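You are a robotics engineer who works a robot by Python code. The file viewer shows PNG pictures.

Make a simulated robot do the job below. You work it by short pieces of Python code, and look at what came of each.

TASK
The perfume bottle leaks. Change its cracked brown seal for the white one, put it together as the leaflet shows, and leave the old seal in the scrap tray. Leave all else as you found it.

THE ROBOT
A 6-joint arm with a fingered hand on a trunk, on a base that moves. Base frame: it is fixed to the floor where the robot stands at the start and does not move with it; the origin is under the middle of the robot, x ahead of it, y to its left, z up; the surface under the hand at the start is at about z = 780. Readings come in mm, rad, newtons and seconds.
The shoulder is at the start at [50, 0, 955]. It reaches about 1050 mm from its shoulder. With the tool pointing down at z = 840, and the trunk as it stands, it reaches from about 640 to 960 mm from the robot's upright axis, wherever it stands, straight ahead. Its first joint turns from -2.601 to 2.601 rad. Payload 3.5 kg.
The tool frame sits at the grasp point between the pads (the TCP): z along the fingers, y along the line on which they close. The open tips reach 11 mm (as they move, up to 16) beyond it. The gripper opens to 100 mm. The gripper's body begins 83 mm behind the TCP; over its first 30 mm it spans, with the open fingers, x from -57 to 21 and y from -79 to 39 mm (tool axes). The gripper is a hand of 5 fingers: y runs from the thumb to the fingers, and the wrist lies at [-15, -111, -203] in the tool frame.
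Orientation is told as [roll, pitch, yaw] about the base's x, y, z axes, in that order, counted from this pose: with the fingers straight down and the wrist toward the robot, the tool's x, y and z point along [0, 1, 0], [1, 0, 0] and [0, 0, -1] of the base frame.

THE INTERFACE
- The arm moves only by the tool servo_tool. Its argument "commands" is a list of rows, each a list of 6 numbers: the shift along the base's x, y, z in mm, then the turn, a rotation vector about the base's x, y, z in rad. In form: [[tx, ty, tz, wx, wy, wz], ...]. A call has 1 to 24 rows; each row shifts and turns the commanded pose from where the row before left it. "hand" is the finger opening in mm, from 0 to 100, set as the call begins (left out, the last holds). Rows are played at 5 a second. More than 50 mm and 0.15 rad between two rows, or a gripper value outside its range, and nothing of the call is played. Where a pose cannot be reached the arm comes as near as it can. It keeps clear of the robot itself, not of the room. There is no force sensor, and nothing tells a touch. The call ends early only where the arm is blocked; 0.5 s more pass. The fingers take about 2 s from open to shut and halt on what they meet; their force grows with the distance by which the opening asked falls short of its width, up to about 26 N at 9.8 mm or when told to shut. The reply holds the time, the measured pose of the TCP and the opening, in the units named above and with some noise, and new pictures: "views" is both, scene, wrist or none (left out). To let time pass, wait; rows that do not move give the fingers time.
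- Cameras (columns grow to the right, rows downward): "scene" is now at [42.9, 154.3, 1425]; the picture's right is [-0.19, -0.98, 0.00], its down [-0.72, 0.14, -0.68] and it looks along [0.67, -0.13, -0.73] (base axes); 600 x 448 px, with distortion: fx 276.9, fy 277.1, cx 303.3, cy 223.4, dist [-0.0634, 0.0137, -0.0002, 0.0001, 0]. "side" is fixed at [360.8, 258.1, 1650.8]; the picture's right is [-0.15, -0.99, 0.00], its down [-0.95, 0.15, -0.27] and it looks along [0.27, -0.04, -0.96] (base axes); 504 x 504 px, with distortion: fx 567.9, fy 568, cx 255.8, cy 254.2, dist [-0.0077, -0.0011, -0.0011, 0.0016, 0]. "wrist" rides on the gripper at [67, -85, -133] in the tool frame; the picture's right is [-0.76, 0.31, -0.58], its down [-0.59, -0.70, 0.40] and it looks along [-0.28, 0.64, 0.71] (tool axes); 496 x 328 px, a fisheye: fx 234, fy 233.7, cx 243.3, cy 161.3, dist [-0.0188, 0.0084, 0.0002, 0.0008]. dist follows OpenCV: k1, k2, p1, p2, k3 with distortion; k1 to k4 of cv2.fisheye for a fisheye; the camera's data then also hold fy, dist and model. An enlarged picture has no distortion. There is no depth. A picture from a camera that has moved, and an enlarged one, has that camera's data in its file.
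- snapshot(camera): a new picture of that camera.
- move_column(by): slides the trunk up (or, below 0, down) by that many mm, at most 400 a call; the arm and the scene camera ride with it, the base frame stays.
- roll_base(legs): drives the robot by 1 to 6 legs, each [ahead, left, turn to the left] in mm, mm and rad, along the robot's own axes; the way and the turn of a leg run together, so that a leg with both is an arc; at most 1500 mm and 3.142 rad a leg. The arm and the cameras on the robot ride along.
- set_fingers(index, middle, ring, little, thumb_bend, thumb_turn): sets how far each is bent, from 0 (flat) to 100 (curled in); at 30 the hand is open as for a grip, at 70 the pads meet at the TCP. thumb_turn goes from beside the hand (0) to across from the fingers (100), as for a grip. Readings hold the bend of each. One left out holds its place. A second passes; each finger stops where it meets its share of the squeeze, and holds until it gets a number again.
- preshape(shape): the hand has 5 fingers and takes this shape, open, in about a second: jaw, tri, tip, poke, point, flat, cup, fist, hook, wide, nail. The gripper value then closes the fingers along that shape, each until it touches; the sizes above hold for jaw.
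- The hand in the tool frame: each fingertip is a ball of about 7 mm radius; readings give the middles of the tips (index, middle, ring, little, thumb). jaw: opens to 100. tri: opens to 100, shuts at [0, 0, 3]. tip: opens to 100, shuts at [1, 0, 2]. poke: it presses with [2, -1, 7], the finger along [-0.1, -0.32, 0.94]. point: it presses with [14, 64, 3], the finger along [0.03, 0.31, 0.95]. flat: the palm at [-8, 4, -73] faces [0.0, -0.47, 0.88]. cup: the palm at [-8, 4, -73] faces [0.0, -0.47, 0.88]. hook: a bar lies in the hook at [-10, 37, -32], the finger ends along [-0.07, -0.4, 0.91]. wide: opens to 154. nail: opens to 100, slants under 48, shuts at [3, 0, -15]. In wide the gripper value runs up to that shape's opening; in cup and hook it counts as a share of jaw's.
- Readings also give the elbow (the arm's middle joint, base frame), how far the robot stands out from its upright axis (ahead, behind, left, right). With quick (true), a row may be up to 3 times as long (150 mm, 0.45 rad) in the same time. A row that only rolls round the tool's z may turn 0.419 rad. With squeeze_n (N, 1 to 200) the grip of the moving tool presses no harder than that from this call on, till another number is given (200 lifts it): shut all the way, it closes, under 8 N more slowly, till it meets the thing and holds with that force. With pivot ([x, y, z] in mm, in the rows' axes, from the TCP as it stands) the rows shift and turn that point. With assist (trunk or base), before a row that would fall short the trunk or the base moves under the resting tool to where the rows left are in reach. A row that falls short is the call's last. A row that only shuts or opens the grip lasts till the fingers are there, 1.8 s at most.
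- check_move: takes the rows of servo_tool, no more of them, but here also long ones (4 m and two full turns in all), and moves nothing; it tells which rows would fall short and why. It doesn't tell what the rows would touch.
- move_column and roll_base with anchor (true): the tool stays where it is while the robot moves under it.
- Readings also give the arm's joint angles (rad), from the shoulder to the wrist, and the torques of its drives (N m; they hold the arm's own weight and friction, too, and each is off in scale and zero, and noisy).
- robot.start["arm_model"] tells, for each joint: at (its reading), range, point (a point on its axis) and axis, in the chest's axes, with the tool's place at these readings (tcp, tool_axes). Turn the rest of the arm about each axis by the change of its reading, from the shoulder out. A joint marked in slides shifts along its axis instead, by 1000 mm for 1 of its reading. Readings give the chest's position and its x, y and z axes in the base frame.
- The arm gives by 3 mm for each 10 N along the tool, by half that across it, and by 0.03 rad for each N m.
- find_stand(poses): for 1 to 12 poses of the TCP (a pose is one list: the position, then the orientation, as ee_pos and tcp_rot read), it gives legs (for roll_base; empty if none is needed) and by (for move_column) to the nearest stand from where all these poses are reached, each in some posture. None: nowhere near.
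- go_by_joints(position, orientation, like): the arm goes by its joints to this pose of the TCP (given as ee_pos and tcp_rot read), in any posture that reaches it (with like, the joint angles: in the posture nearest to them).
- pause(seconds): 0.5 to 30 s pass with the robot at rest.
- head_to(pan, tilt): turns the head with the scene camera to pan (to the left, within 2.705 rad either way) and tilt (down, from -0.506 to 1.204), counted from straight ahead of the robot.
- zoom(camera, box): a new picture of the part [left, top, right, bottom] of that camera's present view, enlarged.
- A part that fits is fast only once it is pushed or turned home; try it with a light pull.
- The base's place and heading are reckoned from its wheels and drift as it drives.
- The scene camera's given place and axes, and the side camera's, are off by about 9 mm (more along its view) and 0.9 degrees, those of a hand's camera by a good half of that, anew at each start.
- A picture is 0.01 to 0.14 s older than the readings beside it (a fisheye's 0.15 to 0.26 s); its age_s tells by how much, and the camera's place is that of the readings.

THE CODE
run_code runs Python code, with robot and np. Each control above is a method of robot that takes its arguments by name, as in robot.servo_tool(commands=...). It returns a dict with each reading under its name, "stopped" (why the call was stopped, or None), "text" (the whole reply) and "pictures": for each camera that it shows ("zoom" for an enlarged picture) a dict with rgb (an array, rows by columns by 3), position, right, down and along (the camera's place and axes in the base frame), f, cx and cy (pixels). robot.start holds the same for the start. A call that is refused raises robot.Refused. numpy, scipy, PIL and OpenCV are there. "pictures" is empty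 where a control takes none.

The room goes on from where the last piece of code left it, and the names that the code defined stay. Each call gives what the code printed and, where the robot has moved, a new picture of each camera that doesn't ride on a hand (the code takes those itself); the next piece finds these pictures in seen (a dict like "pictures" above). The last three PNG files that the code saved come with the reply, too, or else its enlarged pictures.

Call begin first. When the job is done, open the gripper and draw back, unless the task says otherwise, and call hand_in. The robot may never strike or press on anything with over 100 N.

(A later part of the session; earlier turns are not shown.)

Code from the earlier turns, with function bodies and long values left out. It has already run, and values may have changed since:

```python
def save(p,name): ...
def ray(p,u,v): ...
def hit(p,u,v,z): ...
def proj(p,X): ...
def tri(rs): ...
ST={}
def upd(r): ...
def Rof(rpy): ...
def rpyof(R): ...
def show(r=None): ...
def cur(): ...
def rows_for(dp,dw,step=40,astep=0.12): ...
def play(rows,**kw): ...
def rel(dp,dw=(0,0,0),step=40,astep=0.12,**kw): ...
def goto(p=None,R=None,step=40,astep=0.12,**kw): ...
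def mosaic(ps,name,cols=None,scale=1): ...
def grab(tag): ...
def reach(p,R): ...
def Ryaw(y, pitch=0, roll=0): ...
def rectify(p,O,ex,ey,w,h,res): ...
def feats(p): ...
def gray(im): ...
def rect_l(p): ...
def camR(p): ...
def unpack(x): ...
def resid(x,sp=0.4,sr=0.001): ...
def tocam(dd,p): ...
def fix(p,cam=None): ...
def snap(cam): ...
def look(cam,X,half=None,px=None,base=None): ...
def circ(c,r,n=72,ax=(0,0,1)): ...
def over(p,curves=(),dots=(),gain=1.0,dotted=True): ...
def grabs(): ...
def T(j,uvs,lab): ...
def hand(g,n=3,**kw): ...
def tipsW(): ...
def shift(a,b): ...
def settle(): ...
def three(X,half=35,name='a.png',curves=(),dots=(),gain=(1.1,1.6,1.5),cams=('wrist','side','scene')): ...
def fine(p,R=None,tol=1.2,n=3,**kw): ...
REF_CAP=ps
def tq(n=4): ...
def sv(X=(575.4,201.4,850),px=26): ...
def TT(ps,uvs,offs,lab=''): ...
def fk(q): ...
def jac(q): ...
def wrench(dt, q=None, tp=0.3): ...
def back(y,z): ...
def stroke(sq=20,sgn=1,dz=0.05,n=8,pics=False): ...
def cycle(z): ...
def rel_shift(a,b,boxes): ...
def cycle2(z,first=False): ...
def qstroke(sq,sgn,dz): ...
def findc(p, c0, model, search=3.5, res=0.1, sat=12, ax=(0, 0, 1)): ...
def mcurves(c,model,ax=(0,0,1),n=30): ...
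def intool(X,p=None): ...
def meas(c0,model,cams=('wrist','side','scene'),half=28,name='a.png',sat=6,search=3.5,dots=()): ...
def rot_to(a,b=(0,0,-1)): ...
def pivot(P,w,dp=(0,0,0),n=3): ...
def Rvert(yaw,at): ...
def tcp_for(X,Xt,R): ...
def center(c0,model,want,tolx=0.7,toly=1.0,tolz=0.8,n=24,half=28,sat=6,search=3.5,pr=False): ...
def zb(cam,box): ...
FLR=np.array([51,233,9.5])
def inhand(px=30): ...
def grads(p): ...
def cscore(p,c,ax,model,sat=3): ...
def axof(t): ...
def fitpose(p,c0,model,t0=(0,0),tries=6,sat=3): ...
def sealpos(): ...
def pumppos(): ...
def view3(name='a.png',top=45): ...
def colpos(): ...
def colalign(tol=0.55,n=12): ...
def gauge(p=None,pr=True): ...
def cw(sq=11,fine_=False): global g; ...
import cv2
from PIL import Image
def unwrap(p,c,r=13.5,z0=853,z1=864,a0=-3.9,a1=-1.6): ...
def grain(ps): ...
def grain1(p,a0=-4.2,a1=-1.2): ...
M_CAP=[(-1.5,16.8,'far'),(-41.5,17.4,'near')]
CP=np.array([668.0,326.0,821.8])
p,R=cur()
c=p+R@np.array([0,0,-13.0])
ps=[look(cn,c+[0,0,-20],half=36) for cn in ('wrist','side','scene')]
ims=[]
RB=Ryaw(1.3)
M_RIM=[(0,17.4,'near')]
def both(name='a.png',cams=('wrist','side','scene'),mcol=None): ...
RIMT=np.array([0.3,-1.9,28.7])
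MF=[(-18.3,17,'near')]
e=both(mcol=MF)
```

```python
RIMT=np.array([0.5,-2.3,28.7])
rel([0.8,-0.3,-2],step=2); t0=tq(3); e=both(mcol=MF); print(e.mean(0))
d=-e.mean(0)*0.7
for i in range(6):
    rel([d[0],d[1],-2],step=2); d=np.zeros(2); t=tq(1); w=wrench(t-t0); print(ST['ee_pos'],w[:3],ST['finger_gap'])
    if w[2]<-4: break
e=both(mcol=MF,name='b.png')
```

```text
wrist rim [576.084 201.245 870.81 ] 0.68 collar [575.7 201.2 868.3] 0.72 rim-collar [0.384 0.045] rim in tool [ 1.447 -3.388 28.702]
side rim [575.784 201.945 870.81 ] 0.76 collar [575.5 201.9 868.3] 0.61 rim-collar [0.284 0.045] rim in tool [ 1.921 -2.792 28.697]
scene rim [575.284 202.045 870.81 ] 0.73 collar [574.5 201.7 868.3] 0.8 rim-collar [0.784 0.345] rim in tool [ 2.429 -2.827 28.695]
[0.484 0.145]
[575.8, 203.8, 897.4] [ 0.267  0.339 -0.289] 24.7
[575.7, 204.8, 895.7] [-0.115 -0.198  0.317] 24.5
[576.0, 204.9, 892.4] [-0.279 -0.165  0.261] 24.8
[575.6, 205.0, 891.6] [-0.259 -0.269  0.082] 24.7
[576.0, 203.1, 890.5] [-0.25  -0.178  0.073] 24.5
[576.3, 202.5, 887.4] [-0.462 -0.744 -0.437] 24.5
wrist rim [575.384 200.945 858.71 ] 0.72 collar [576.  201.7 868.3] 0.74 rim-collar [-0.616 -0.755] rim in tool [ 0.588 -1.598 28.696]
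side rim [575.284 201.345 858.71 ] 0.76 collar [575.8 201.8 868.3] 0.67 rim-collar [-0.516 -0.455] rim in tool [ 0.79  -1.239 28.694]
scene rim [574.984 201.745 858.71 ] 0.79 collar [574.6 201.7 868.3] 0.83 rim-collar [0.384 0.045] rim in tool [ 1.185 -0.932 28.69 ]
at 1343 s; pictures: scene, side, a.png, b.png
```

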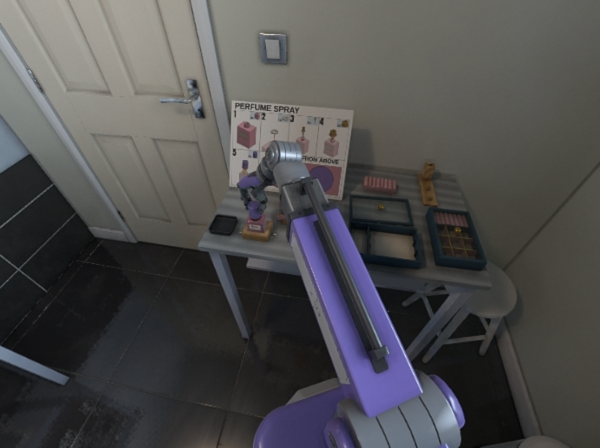

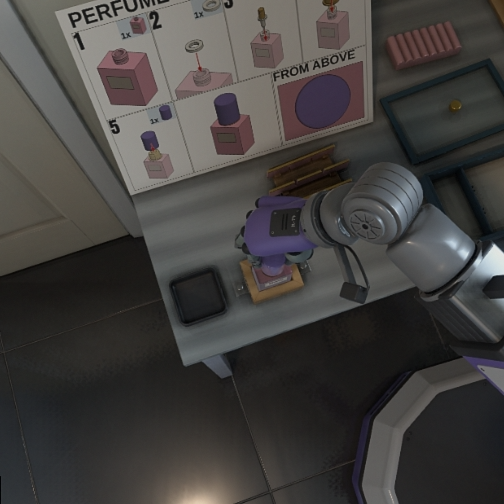

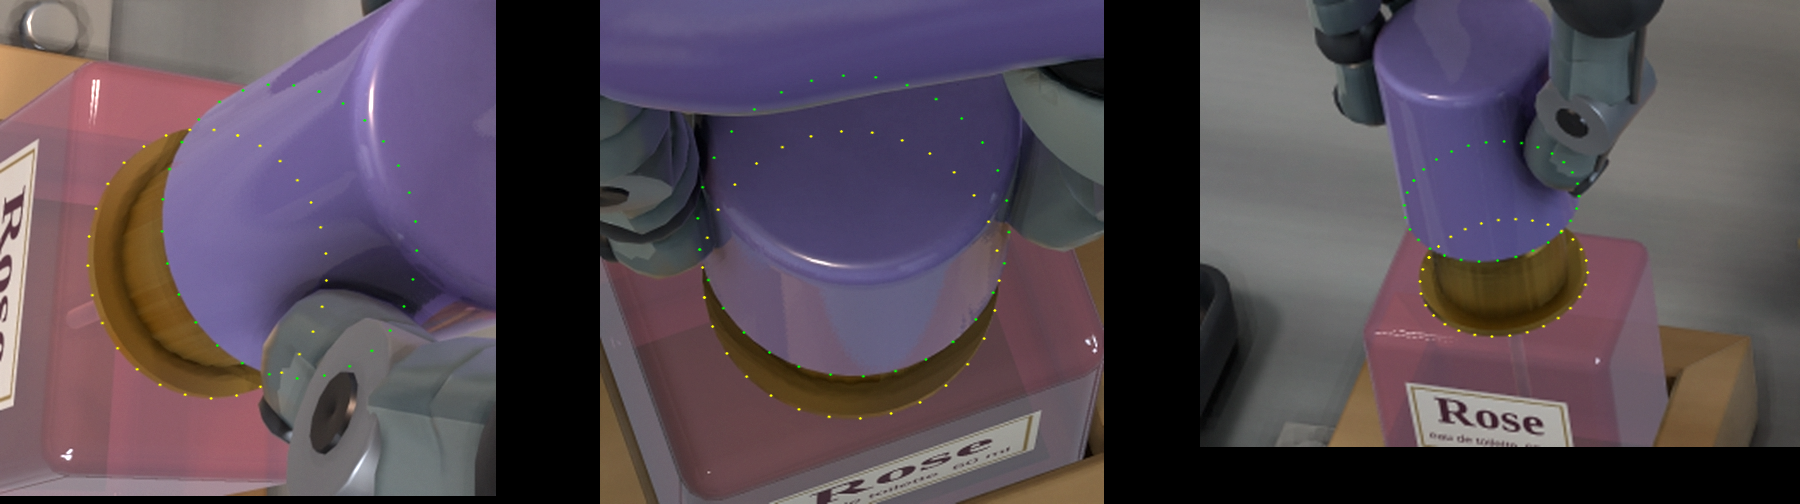

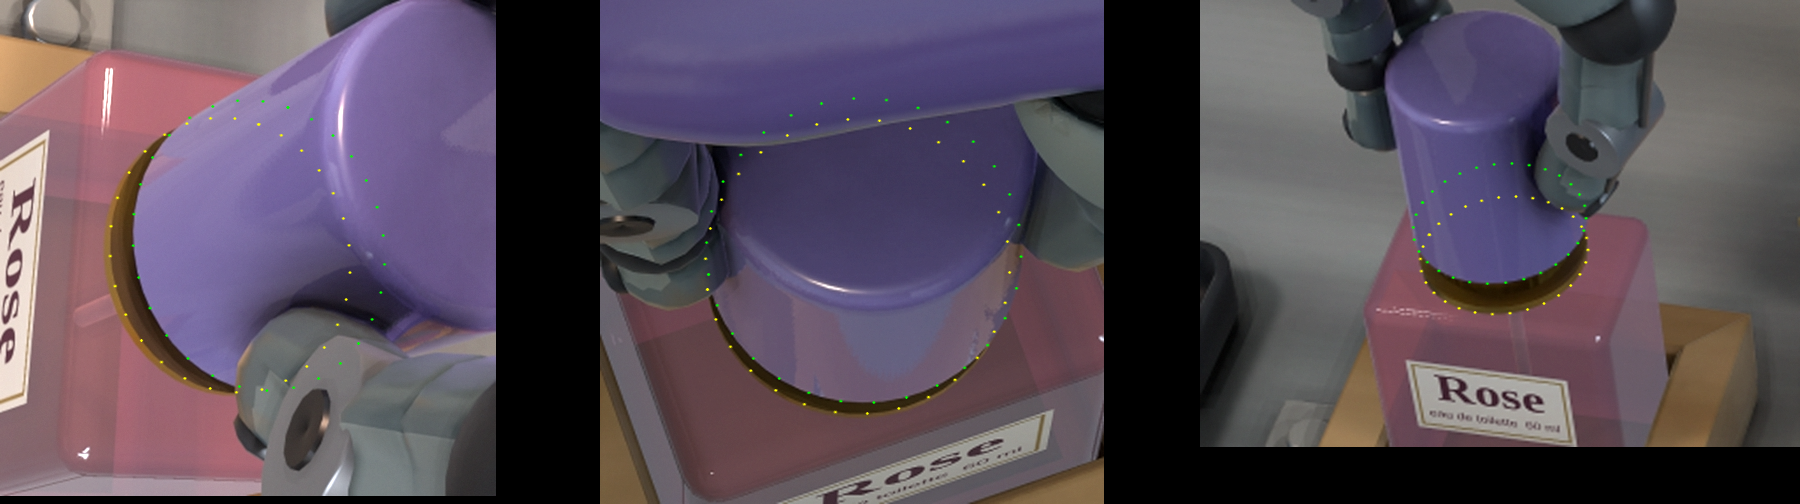

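```python
hand(0,3,squeeze_n=18)
for i in range(9):
    rel([0,0,-1.5],step=2); t=tq(1); w=wrench(t-t0); print(ST['ee_pos'],w[:3],ST['finger_gap'],ST['fingertips'][4])
    if w[2]<-14: break
ps=three([575.3,202,860],half=38)
```

```text
[577.6, 203.4, 887.8] [-0.328 -0.692 -0.602] 22.5 [-0.5, -25.5, 2.2]
[575.5, 203.8, 884.6] [-0.834 -1.236 -1.071] 22.5 [-0.5, -25.5, 2.2]
[577.7, 203.2, 882.6] [-1.292 -1.308 -0.803] 22.5 [-0.5, -25.5, 2.2]
[577.6, 203.2, 881.1] [-0.716 -1.109 -0.662] 22.8 [-0.5, -25.5, 2.2]
[577.4, 204.4, 880.3] [-0.655 -0.421 -0.797] 22.9 [-0.5, -25.5, 2.2]
[576.0, 203.9, 879.6] [-0.268  0.064 -5.167] 23.1 [-0.4, -25.3, 3.3]
[576.4, 203.8, 879.5] [ 0.13   0.186 -6.431] 23.1 [-0.4, -25.3, 3.3]
[576.4, 204.1, 879.2] [-0.472  1.085 -9.626] 22.9 [-0.1, -25.5, 3.1]
[575.3, 203.1, 877.8] [ -1.69    1.061 -12.577] 23.0 [-0.1, -25.5, 3.1]
at 1353 s; pictures: scene, side, a.png
```

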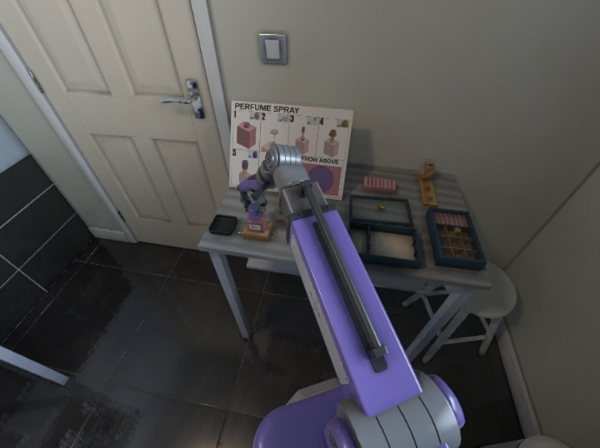

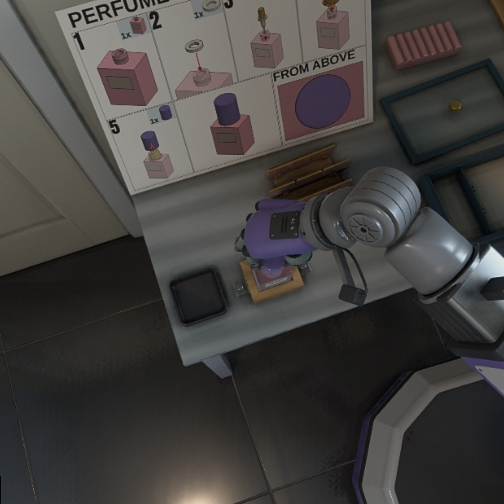

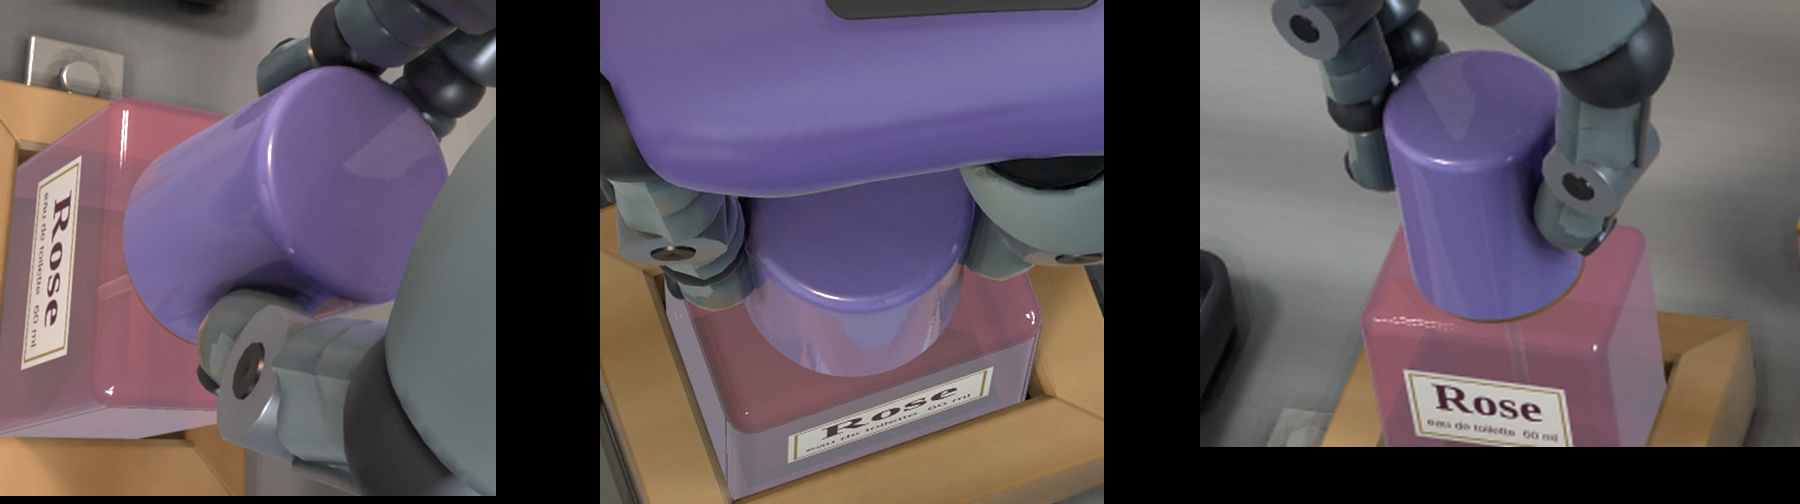

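```python
hand(0,3,squeeze_n=22)
for i in range(3):
    rel([0,0,-1.3],step=2); t=tq(1); w=wrench(t-t0); print(ST['ee_pos'],w[:3],ST['finger_gap'],ST['fingertips'][4])
    if w[2]<-18: break
A0=look('scene',[575.3,202,850],half=45)
hand(0,3,squeeze_n=14)
n_=0
for i in range(12):
    rel([0,0,1.5],step=2); t=tq(1); w=wrench(t-t0); print('up',ST['ee_pos'],w[:3],ST['finger_gap'])
    if w[2]>-0.3: n_+=1
    if n_>=3 or w[2]>4: break
A1=look('scene',[575.3,202,850],half=45)
mosaic([over(A0,gain=1.5),over(A1,gain=1.5)],'a.png')
```

```text
[575.1, 203.4, 877.5] [ -1.923  -1.045 -19.149] 21.1 [-0.1, -25.5, 3.1]
up [575.4, 203.3, 877.7] [ -2.367  -1.893 -14.172] 23.2
up [575.9, 204.4, 879.1] [ -2.311  -0.38  -11.182] 23.1
up [575.5, 204.1, 878.4] [-1.581 -0.41  -7.489] 23.0
up [575.5, 204.1, 878.4] [-1.458 -0.33  -7.657] 23.0
up [576.1, 203.7, 880.2] [-1.146 -0.939 -2.738] 22.9
up [574.8, 204.0, 879.3] [-1.112 -0.553  2.574] 22.9
up [575.8, 203.3, 883.3] [-1.102 -0.687  2.333] 23.6
up [576.4, 202.9, 883.5] [-0.897 -0.499  2.628] 23.6
at 1364 s; pictures: scene, side, a.png
```

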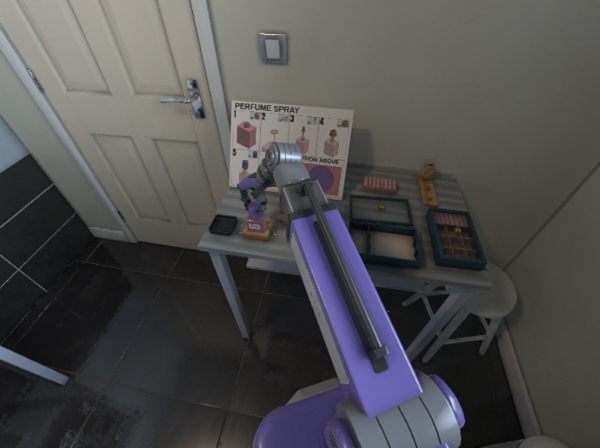

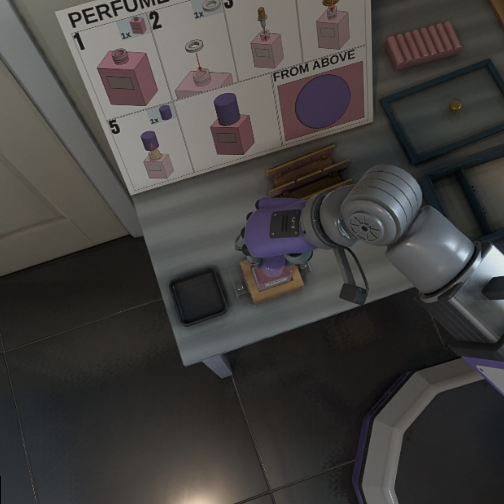

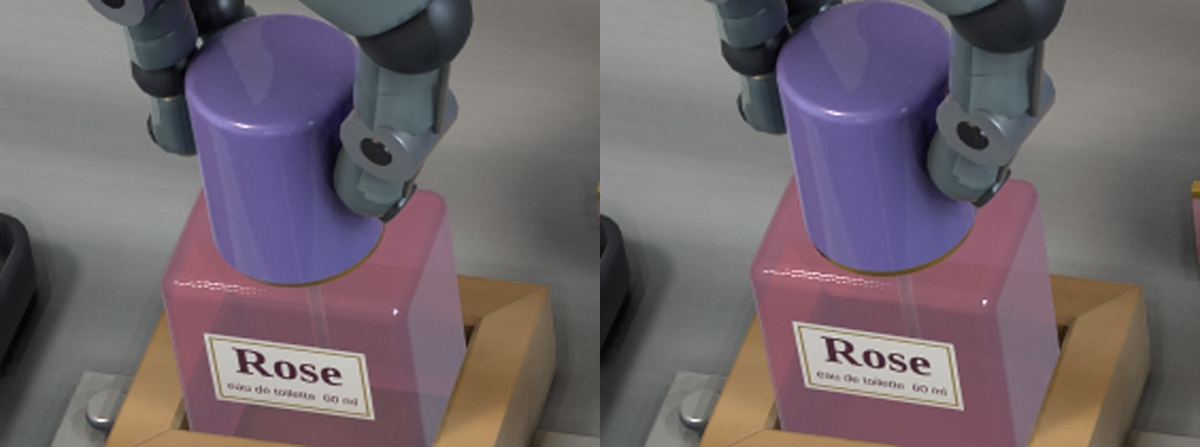

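```python
for i in range(9):
    rel([0,0,-1.5],step=2); t=tq(1); w=wrench(t-t0); print(ST['ee_pos'],w[:3])
    if w[2]<-9: break
for i in range(6):
    rel([0,0,1.2],step=2); t=tq(1); w=wrench(t-t0); print('up',ST['ee_pos'],w[:3])
    if w[2]>-4.5: break
hand(58,8)
rel([0,0,25],step=8); rel([0,0,45],step=25); settle(); show()
print(type(REF_CAP), [ (q['cam'],q.get('fixed')) for q in (REF_CAP if isinstance(REF_CAP,list) else [REF_CAP])])
ps=three([575.3,202,850],half=55,curves=mcurves([575.3,202,891.8],M_CAP))
refs=[fix(q) for q in (REF_CAP if isinstance(REF_CAP,list) else [REF_CAP])]
mosaic([over(q,mcurves([575.3,202,891.8],M_CAP),gain=1.4) for q in refs],'b.png')
```

```text
[575.6, 204.1, 883.4] [-1.01  -0.626  2.122]
[577.6, 204.6, 880.8] [-1.074 -0.702  2.63 ]
[576.1, 205.3, 880.1] [-0.448 -0.186  0.941]
[575.6, 204.8, 879.7] [-0.936 -0.538 -3.099]
[575.7, 203.9, 879.6] [-1.796 -1.045 -6.085]
[575.6, 203.8, 879.3] [-2.058 -1.287 -9.289]
up [575.5, 203.8, 879.5] [-1.884 -1.362 -7.722]
up [575.7, 204.2, 879.7] [-1.224  0.57  -4.907]
up [576.0, 204.1, 880.0] [-0.988 -0.274 -1.251]
t 1378.3 pos [574.0, 203.9, 949.7] rot [-0.005, 0.006, 1.302] gap 56.6 stopped None
  q [-0.052, 1.941, 0.0, 0.068, 0.351, -1.4, -0.574] tq [0.56, 20.83, 0.78, 9.72, 0.67, 0.89, 0.15] trunk [-450.0, 260.0]
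<class 'list'> [('wrist', True), ('side', True), ('scene', True)]
at 1378 s; pictures: scene, side, a.png, b.png
```

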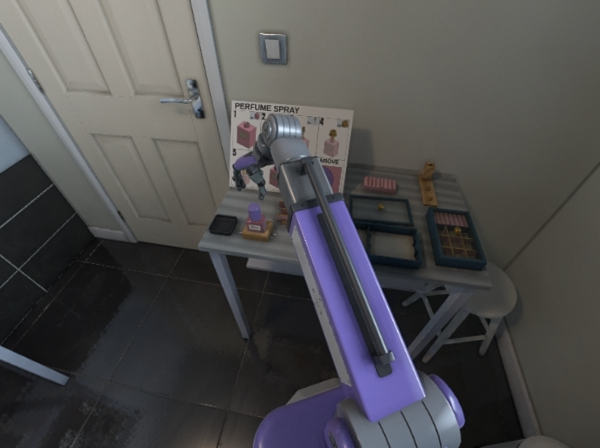

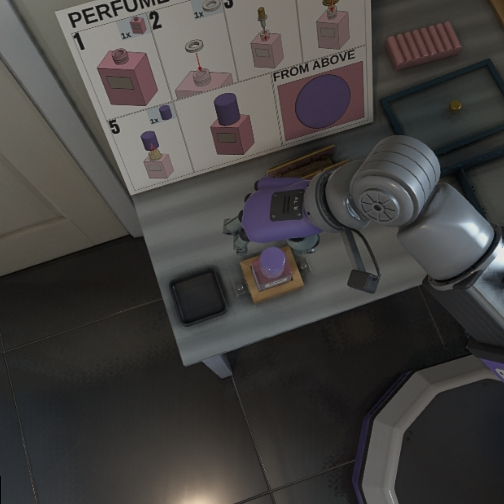

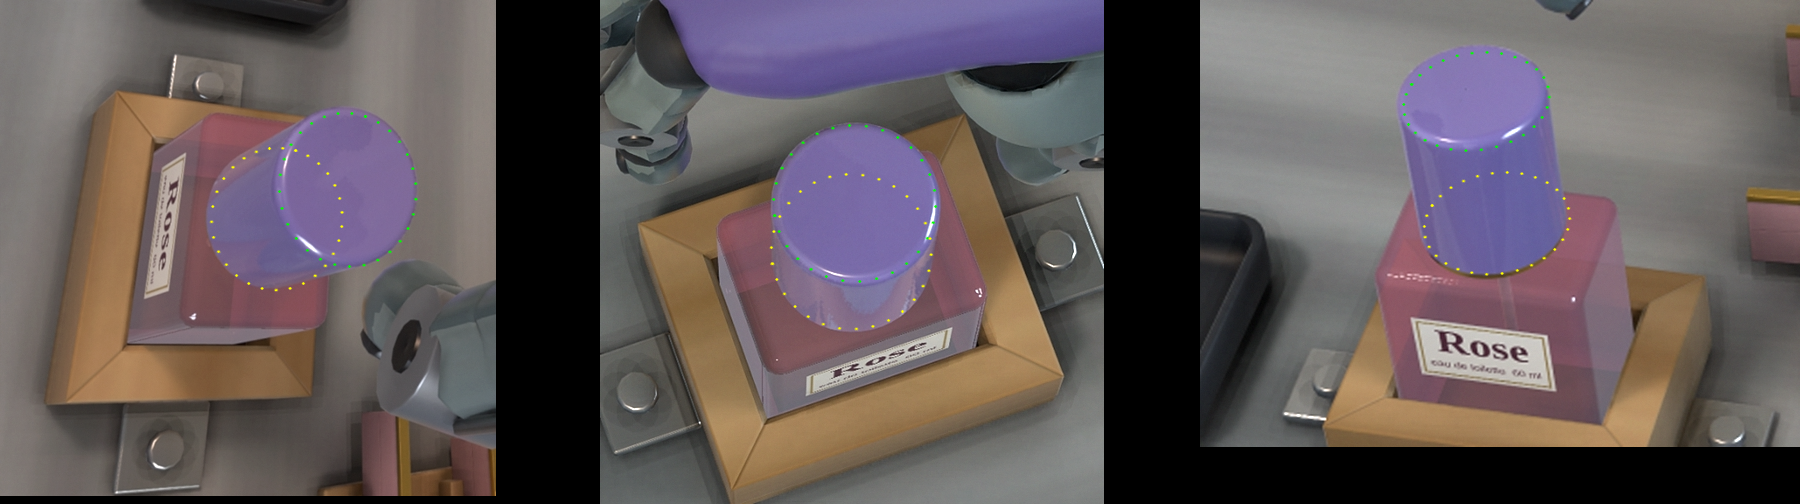

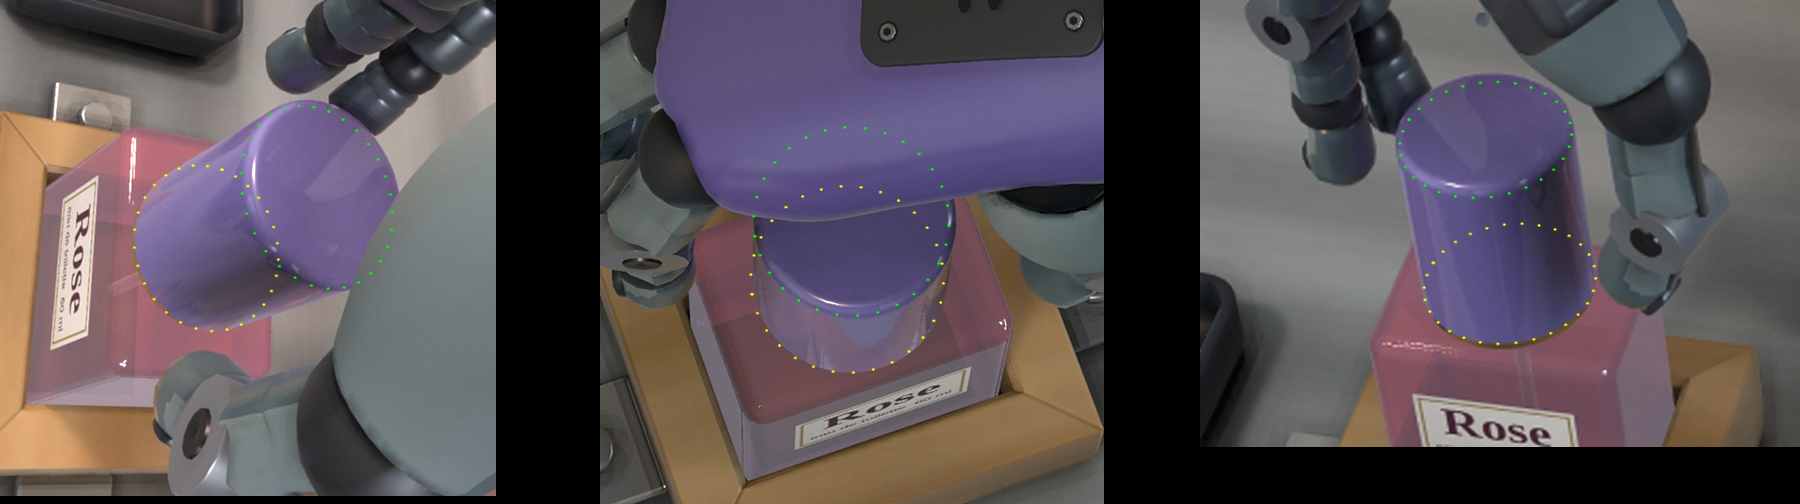

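```python
goto([560,200,1000],Ryaw(1.0),step=30); settle()
print({k:v for k,v in ST.items() if k not in('pictures','text')})
print(robot.start['arm_model'])
ims=[]
for pan,tilt in [(0.9,1.2),(1.8,0.9),(2.6,0.9),(-1.3,0.9),(-2.4,0.9)]:
    r=robot.head_to(pan=pan,tilt=tilt); upd(r); settle(); p=fix(snap('scene')); ims.append(p)
HV=ims
mosaic([over(p,dots=[FLR] if i<2 else [],gain=1.8) for i,p in enumerate(ims)],'a.png',cols=3)
upd(robot.head_to(pan=0.9,tilt=1.2)); settle()
z=look('scene',FLR,half=60); mosaic([over(z,dots=[FLR],gain=2.5)],'b.png')
```

```text
{'stopped': None, 'time': 1379.9, 'ee_pos': [559.8, 200.9, 998.9], 'tcp_rot': [0.001, 0.001, 1.0], 'finger_gap': 56.6, 'shape': 'tri', 'bend': [47.0, 47.0, 93.0, 96.0, 47.0, 100.0], 'fingertips': [[7.6, 35.7, 3.9], [-8.9, 35.5, 3.0], [-25.0, -16.0, -40.6], [-33.5, -16.3, -47.7], [0.3, -36.8, 2.5]], 'joint angles': [-0.12, 2.046, 0.0, 0.059, 0.145, -1.415, -0.213], 'joint torques': [0.62, 19.61, 0.79, 12.66, 0.38, 1.03, 0.08], 'elbow': [444.2, 34.2, 1158.0], 'trunk travel left (down, up)': [-450.0, 260.0], 'robot x, y, heading': [124.2, -262.9, 0.642], 'stands out': [692.0, 332.0, 310.0, 311.0], 'chest position': [126.0, -262.8, 954.7], 'chest axes': [[0.8016, 0.5979, -0.0006], [-0.5979, 0.8016, -0.0008], [0.0, 0.001, 1.0]], 'head pan, tilt': [-0.302, 0.798], 'arm_model': {'at': [-0.00733, 1.99404, 0.0, 0.15778, -0.00454, -1.34844, 0.00698], 'range': [[-2.56563, 2.56563], [0.66323, 2.40855], [0.0, 0.0], [0.0, 0.33161], [-2.86234, 2.86234], [-2.00713, 2.00713], [-3.00197, 3.00197]], 'point': [[49.3, -0.6, -129.6], [49.2, -0.6, 0.4], [377.3, 1.7, 148.5], [539.3, 2.8, 221.7], [539.3, 2.8, 221.7], [630.5, 3.5, 262.8], [669.6, 3.5, 211.0]], 'axis': [[0.0008, 0.0007, -1.0], [0.0074, -1.0, -0.0007], [0.0, 0.0, 0.0], [0.9114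, 0.0065, 0.4115], [0.9114, 0.0065, 0.4115], [0.0055, -1.0, 0.0035], [0.6025, 0.0005, -0.7981]], 'slides': [False, False, False, True, False, False, False], 'tcp': [741.9, 18.6, 60.0], 'tool_axes': [[0.0001, 1.0, 0.0007], [1.0, -0.0001, 0.0008], [0.0008, 0.0007, -1.0]]}, "joints allow a turn about the tool's z of": [1.745, -0.698], 'out of reach, approached as far as the arm can': "row 10 (row 10: the arm would meet the robot's body; short by 3.0 mm and 0.07 rad)"}
{'at': [-0.00733, 1.99404, 0.0, 0.15778, -0.00454, -1.34844, 0.00698], 'range': [[-2.56563, 2.56563], [0.66323, 2.40855], [0.0, 0.0], [0.0, 0.33161], [-2.86234, 2.86234], [-2.00713, 2.00713], [-3.00197, 3.00197]], 'point': [[49.3, -0.6, -129.6], [49.2, -0.6, 0.4], [377.3, 1.7, 148.5], [539.3, 2.8, 221.7], [539.3, 2.8, 221.7], [630.5, 3.5, 262.8], [669.6, 3.5, 211.0]], 'axis': [[0.0008, 0.0007, -1.0], [0.0074, -1.0, -0.0007], [0.0, 0.0, 0.0], [0.9114, 0.0065, 0.4115], [0.9114, 0.0065, 0.4115], [0.0055, -1.0, 0.0035], [0.6025, 0.0005, -0.7981]], 'slides': [False, False, False, True, False, False, False], 'tcp': [741.9, 18.6, 60.0], 'tool_axes': [[0.0001, 1.0, 0.0007], [1.0, -0.0001, 0.0008], [0.0008, 0.0007, -1.0]]}
at 1396 s; pictures: scene, side, a.png, b.png
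```

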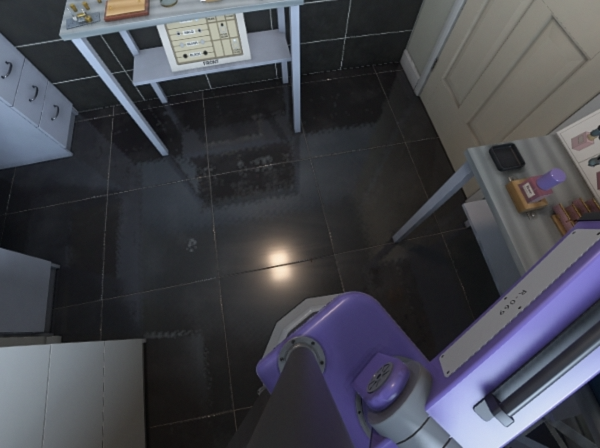

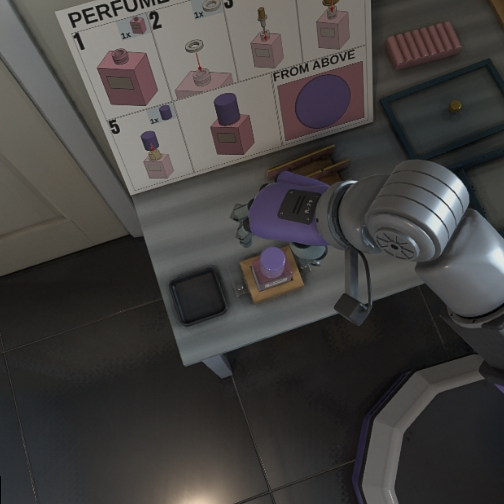

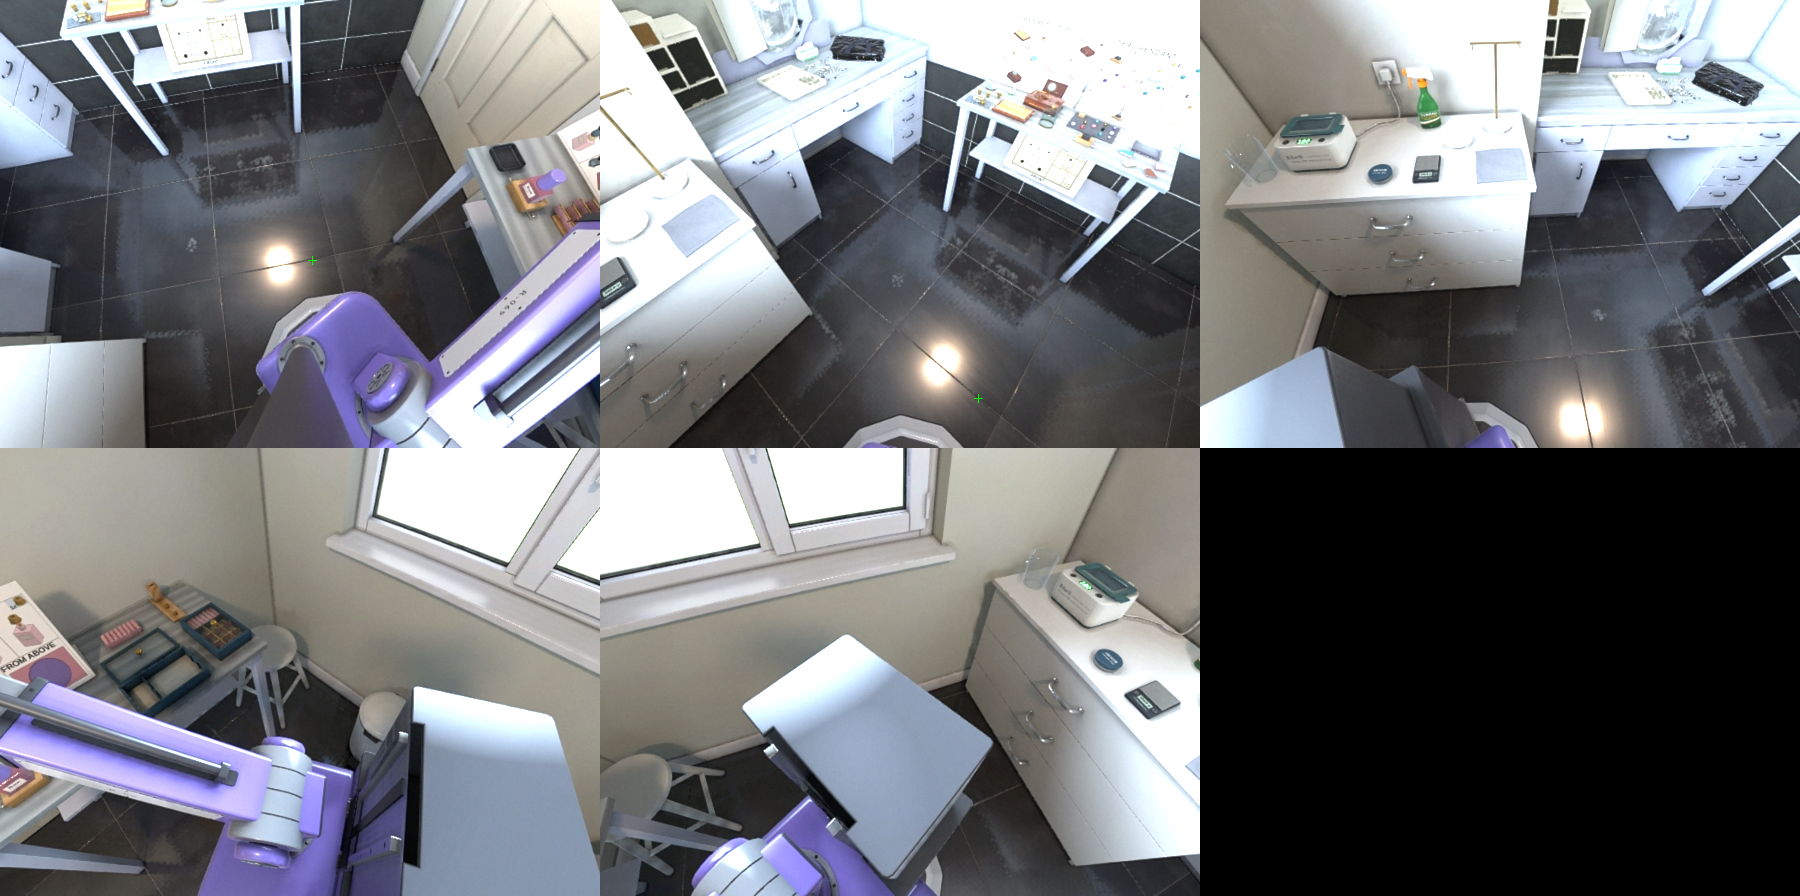

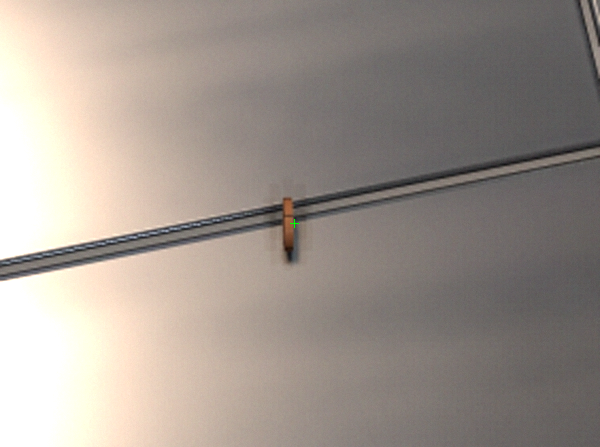

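```python
xs=np.arange(1300,-1500,-3.); ys=np.arange(1900,-1300,-3.)
YY,XX=np.meshgrid(ys,xs)
P=np.stack([XX,YY,0*XX],-1).reshape(-1,3)
def floor(p):
    uv=proj(p,P); d=(P-p['position']); ok=(d@p['along'])/np.linalg.norm(d,axis=1)>0.55
    u=np.where(ok,uv[:,0],-1).reshape(XX.shape).astype('f4'); v=np.where(ok,uv[:,1],-1).reshape(XX.shape).astype('f4')
    return cv2.remap(p['rgb'],u,v,cv2.INTER_LINEAR)
F=[floor(p) for p in HV]
def px(x,y): return (int((1900-y)/3),int((1300-x)/3))
def deco(im):
    im=np.clip(im*1.5,0,255).astype('u1').copy()
    for x in range(-1500,1301,500): cv2.line(im,px(x,1900),px(x,-1300),(0,160,0),1); cv2.putText(im,str(x),px(x,1890),0,0.5,(0,255,0))
    for y in range(-1000,1901,500): cv2.line(im,px(1300,y),px(-1500,y),(0,160,0),1); cv2.putText(im,str(y),px(1250,y),0,0.5,(0,255,0))
    cv2.circle(im,px(124,-263),110,(255,255,0),1); cv2.circle(im,px(51,233),4,(255,0,0),-1); return im
m=np.zeros_like(F[0])
for i in (3,4,2,1,0):
    k=F[i].sum(2)>0; m[k]=F[i][k]
m2=np.zeros_like(F[0])
for i in (0,1,3,4,2):
    k=F[i].sum(2)>0; m2[k]=F[i][k]
Image.fromarray(deco(m)).save('a.png'); Image.fromarray(deco(m2)).save('b.png')
```

```text
at 1396 s; pictures: a.png, b.png
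```

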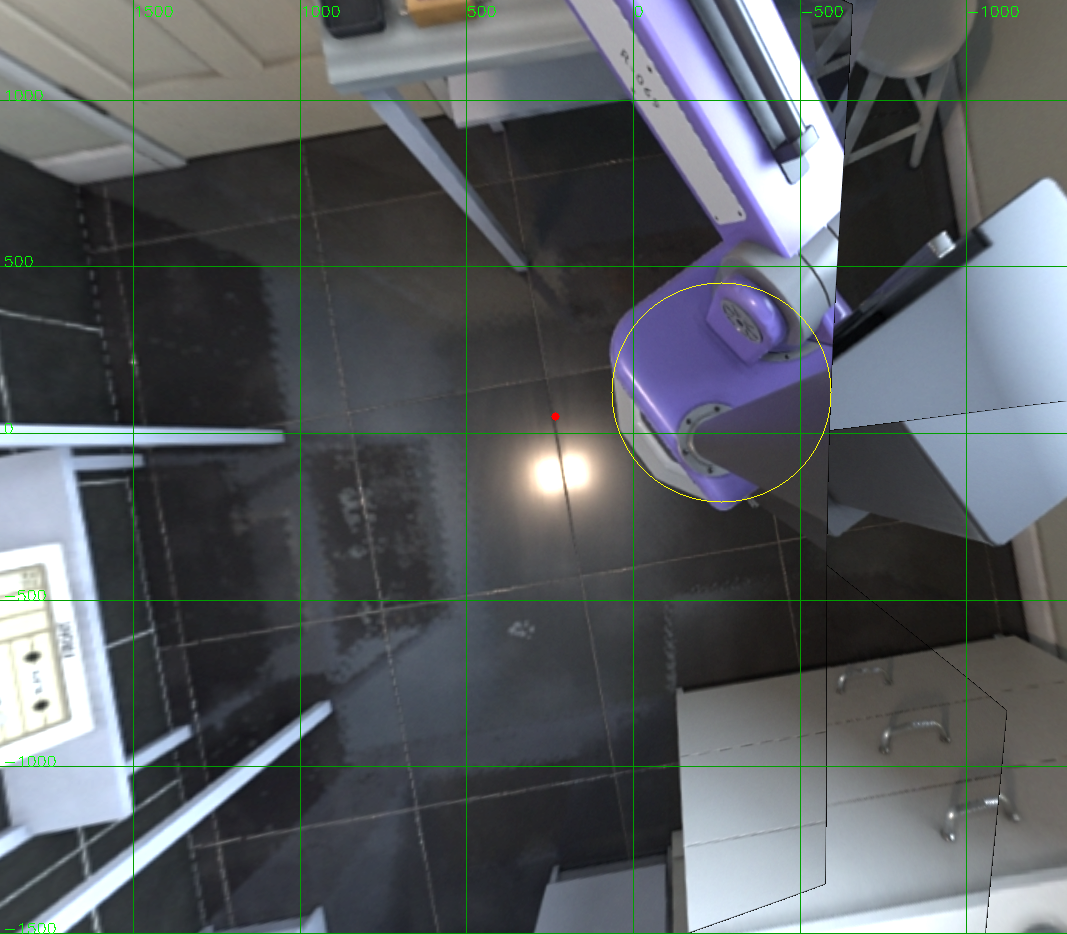

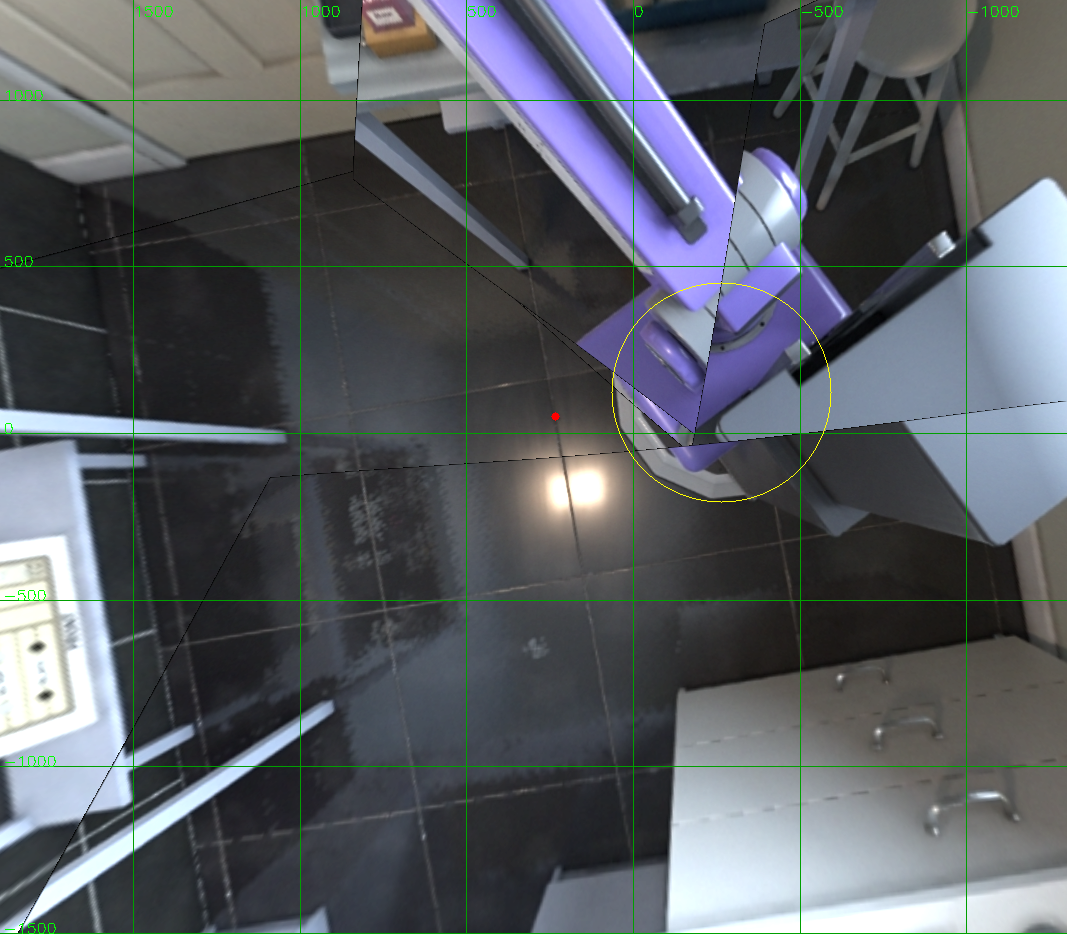

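```python
for yaw in (0.0,0.3,np.pi-0.3,np.pi-0.01):
    poses=[[51,233,z,0,0,yaw] for z in (10,60,150)]
    try:
        r=robot.find_stand(poses=poses); print(round(yaw,2),r['text'][:400])
    except Exception as e: print(yaw,e)
print(robot.start['text'][:1500])
```

```text
0.0 legs: []
by: -400.0
0.3 legs: []
by: -300.0
2.84 legs: []
by: -300.0
3.13 legs: []
by: -300.0
time: 0.0
ee_pos: [743.9, 20.7, 1011.6]
tcp_rot: [0.0, 0.0, 0.001]
finger_gap: 99.8
shape: jaw
bend: [30.0, 30.0, 30.0, 30.0, 30.0, 98.0]
fingertips: [[5.4, 55.8, 0.0], [-11.1, 57.2, 3.6], [-27.8, 56.6, 0.2], [-43.1, 52.7, -21.2], [-0.2, -57.8, 3.0]]
joint angles: [-0.007, 1.995, 0.0, 0.157, -0.005, -1.349, 0.007]
joint torques: [0.61, 24.35, 0.77, 10.95, 0.15, 1.11, 0.11]
elbow: [540.0, 4.2, 1174.1]
trunk travel left (down, up): [-450.0, 260.0]
robot x, y, heading: [-1.9, 2.0, 0.004]
stands out: [814.0, 310.0, 310.0, 310.0]
chest position: [0.1, 0.1, 954.5]
chest axes: [[1.0, 0.0, -0.0008], [0.0, 1.0, -0.0007], [0.0008, 0.0007, 1.0]]
head pan, tilt: [-0.19, 0.822]
at 1396 s; pictures: scene, side
```

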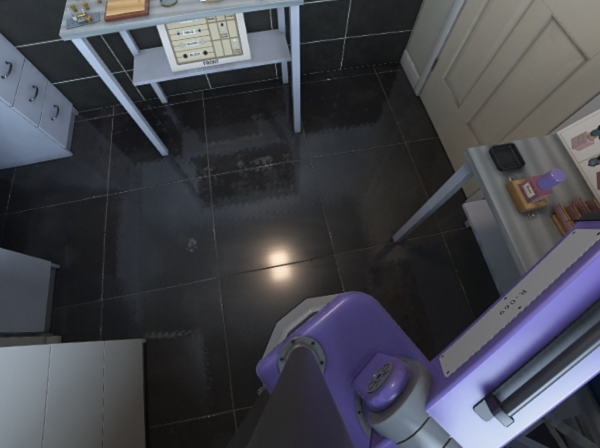

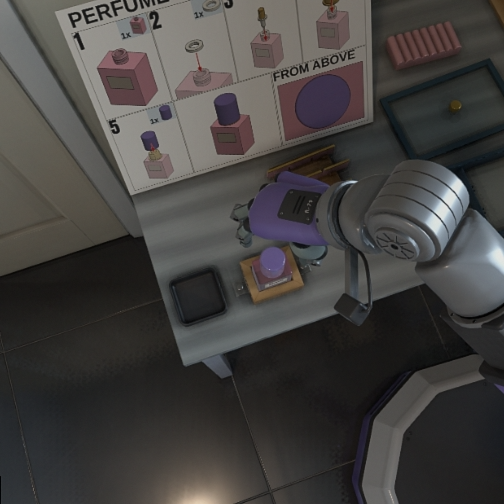

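```python
AX=np.array([124.2,-262.9])
def polar(r,b,z): return np.r_[AX+r*np.array([np.cos(b),np.sin(b)]),z]
for b in (0.95,1.2,1.45,1.68):
    P_=polar(700,b,1000); ok,tx=reach(P_,Ryaw(b+0.2))
    if not ok: print(b,tx); break
    goto(P_,Ryaw(b+0.2),step=40); 
settle(); show(); print(ST['stands out'],ST['elbow'])
```

```text
t 1402.3 pos [49.1, 430.4, 1001.0] rot [0.001, -0.006, 1.882] gap 56.6 stopped None
  q [-1.049, 1.988, 0.0, 0.136, 0.122, -1.346, -0.178] tq [0.87, 23.26, 0.8, 10.78, 0.38, 1.06, 0.11] trunk [-450.0, 260.0]
[419.0, 332.0, 663.0, 311.0] [108.3, 235.9, 1166.1]
at 1402 s; pictures: scene, side
```

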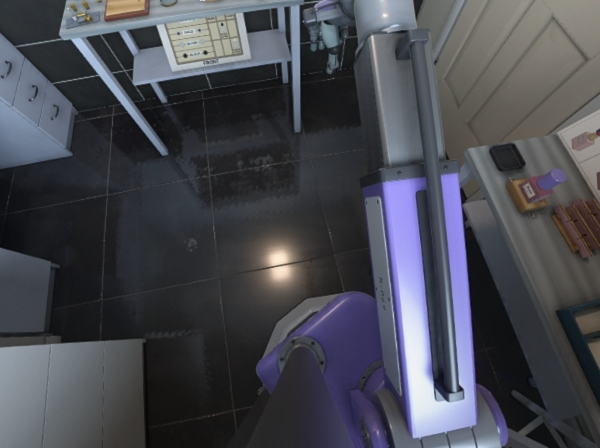

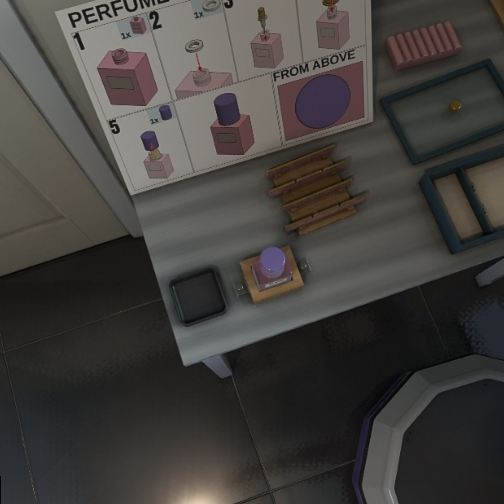

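```python
r=robot.move_column(by=-200); upd(r); print(r['stopped']); show()
r=robot.move_column(by=-180); upd(r); print(r['stopped']); settle(); show()
for P_,y in [([51,400,400],2.2),([51,330,250],2.7),([51,260,150],3.1),([51,233,60],3.1),([51,233,8],3.1)]:
    print(P_,y,reach(P_,Ryaw(y)))
```

```text
None
t 1405.0 pos [48.5, 428.9, 802.4] rot [0.001, -0.006, 1.882] gap 56.6 stopped None
  q [-1.049, 1.986, 0.0, 0.136, 0.122, -1.344, -0.178] tq [0.49, 23.93, 0.89, 11.05, 0.3, 1.09, 0.14] trunk [-250.0, 460.0]
None
t 1408.2 pos [49.1, 430.0, 621.7] rot [0.001, -0.006, 1.882] gap 56.6 stopped None
  q [-1.049, 1.986, 0.0, 0.136, 0.122, -1.344, -0.178] tq [0.63, 23.3, 0.8, 10.77, 0.34, 1.05, 0.08] trunk [-70.0, 640.0]
[51, 400, 400] 2.2 (True, 'every row is in reach\nfingertips at the last pose, as now bent (base frame): [[23.0, 425.0, 396.0], [37.0, 435.0, 396.0], [80.0, 402.0, 441.0], [88.0, 408.0, 448.0], [73.0, 371.0, 397.0]]')
[51, 330, 250] 2.7 (True, 'every row is in reach\nfingertips at the last pose, as now bent (base frame): [[15.0, 339.0, 246.0], [22.0, 354.0, 246.0], [76.0, 345.0, 291.0], [80.0, 355.0, 298.0], [85.0, 315.0, 247.0]]')
[51, 260, 150] 3.1 (True, 'every row is in reach\nfingertips at the last pose, as now bent (base frame): [[15.0, 254.0, 146.0], [16.0, 271.0, 146.0], [68.0, 284.0, 191.0], [69.0, 294.0, 198.0], [88.0, 259.0, 147.0]]')
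[51, 233, 60] 3.1 (True, 'every row is in reach\nfingertips at the last pose, as now bent (base frame): [[15.0, 227.0, 56.0], [16.0, 244.0, 56.0], [68.0, 257.0, 101.0], [69.0, 267.0, 108.0], [88.0, 232.0, 57.0]]')
[51, 233, 8] 3.1 (True, 'every row is in reach\nfingertips at the last pose, as now bent (base frame): [[15.0, 227.0, 4.0], [16.0, 244.0, 4.0], [68.0, 257.0, 49.0], [69.0, 267.0, 56.0], [88.0, 232.0, 5.0]]')
at 1408 s; pictures: scene, side
```

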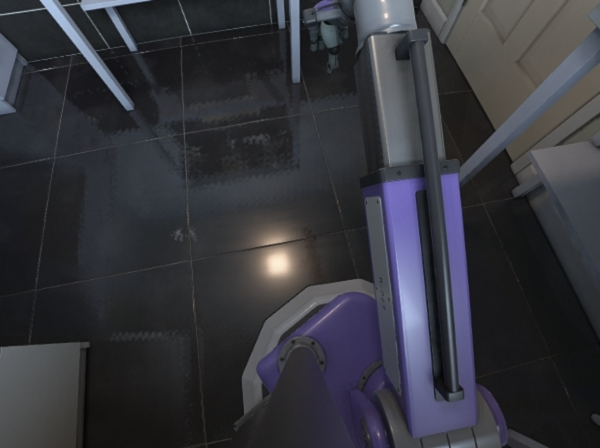

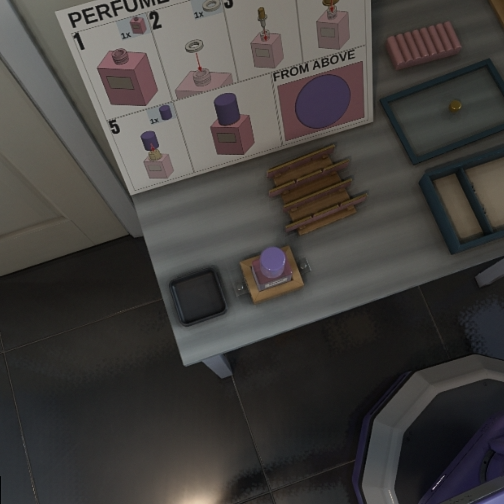

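```python
for P_,y in [([51,400,400],2.2),([51,330,250],2.7),([51,260,170],3.05),([51,233,120],3.05)]:
    r=goto(P_,Ryaw(y),step=35)
    if r['stopped']: print('stopped',r['stopped']); break
upd(robot.preshape(shape='tip')); hand(26,6,squeeze_n=4); settle(); show(); print(ST['fingertips'],ST['stands out'])
ps=three(FLR,half=60,cams=('wrist','scene'),dots=[FLR],gain=(1.3,2.2))
w=fix(snap('wrist')); mosaic([over(w,dots=[FLR],gain=1.2)],'b.png',scale=2)
```

```text
t 1419.0 pos [50.8, 234.4, 120.0] rot [0.0, -0.004, 3.047] gap 24.7 stopped None
  q [-0.935, 1.079, 0.0, 0.056, 0.731, -1.126, -1.813] tq [0.64, 18.57, 0.8, -14.25, 0.98, -0.3, 0.11] trunk [-70.0, 640.0]
[[0.9, 20.3, 4.7], [-7.9, -11.6, -31.8], [-24.3, -16.6, -41.5], [-33.3, -14.9, -48.9], [0.0, -21.0, 2.8]] [392.0, 332.0, 506.0, 311.0]
at 1419 s; pictures: scene, side, a.png, b.png
```

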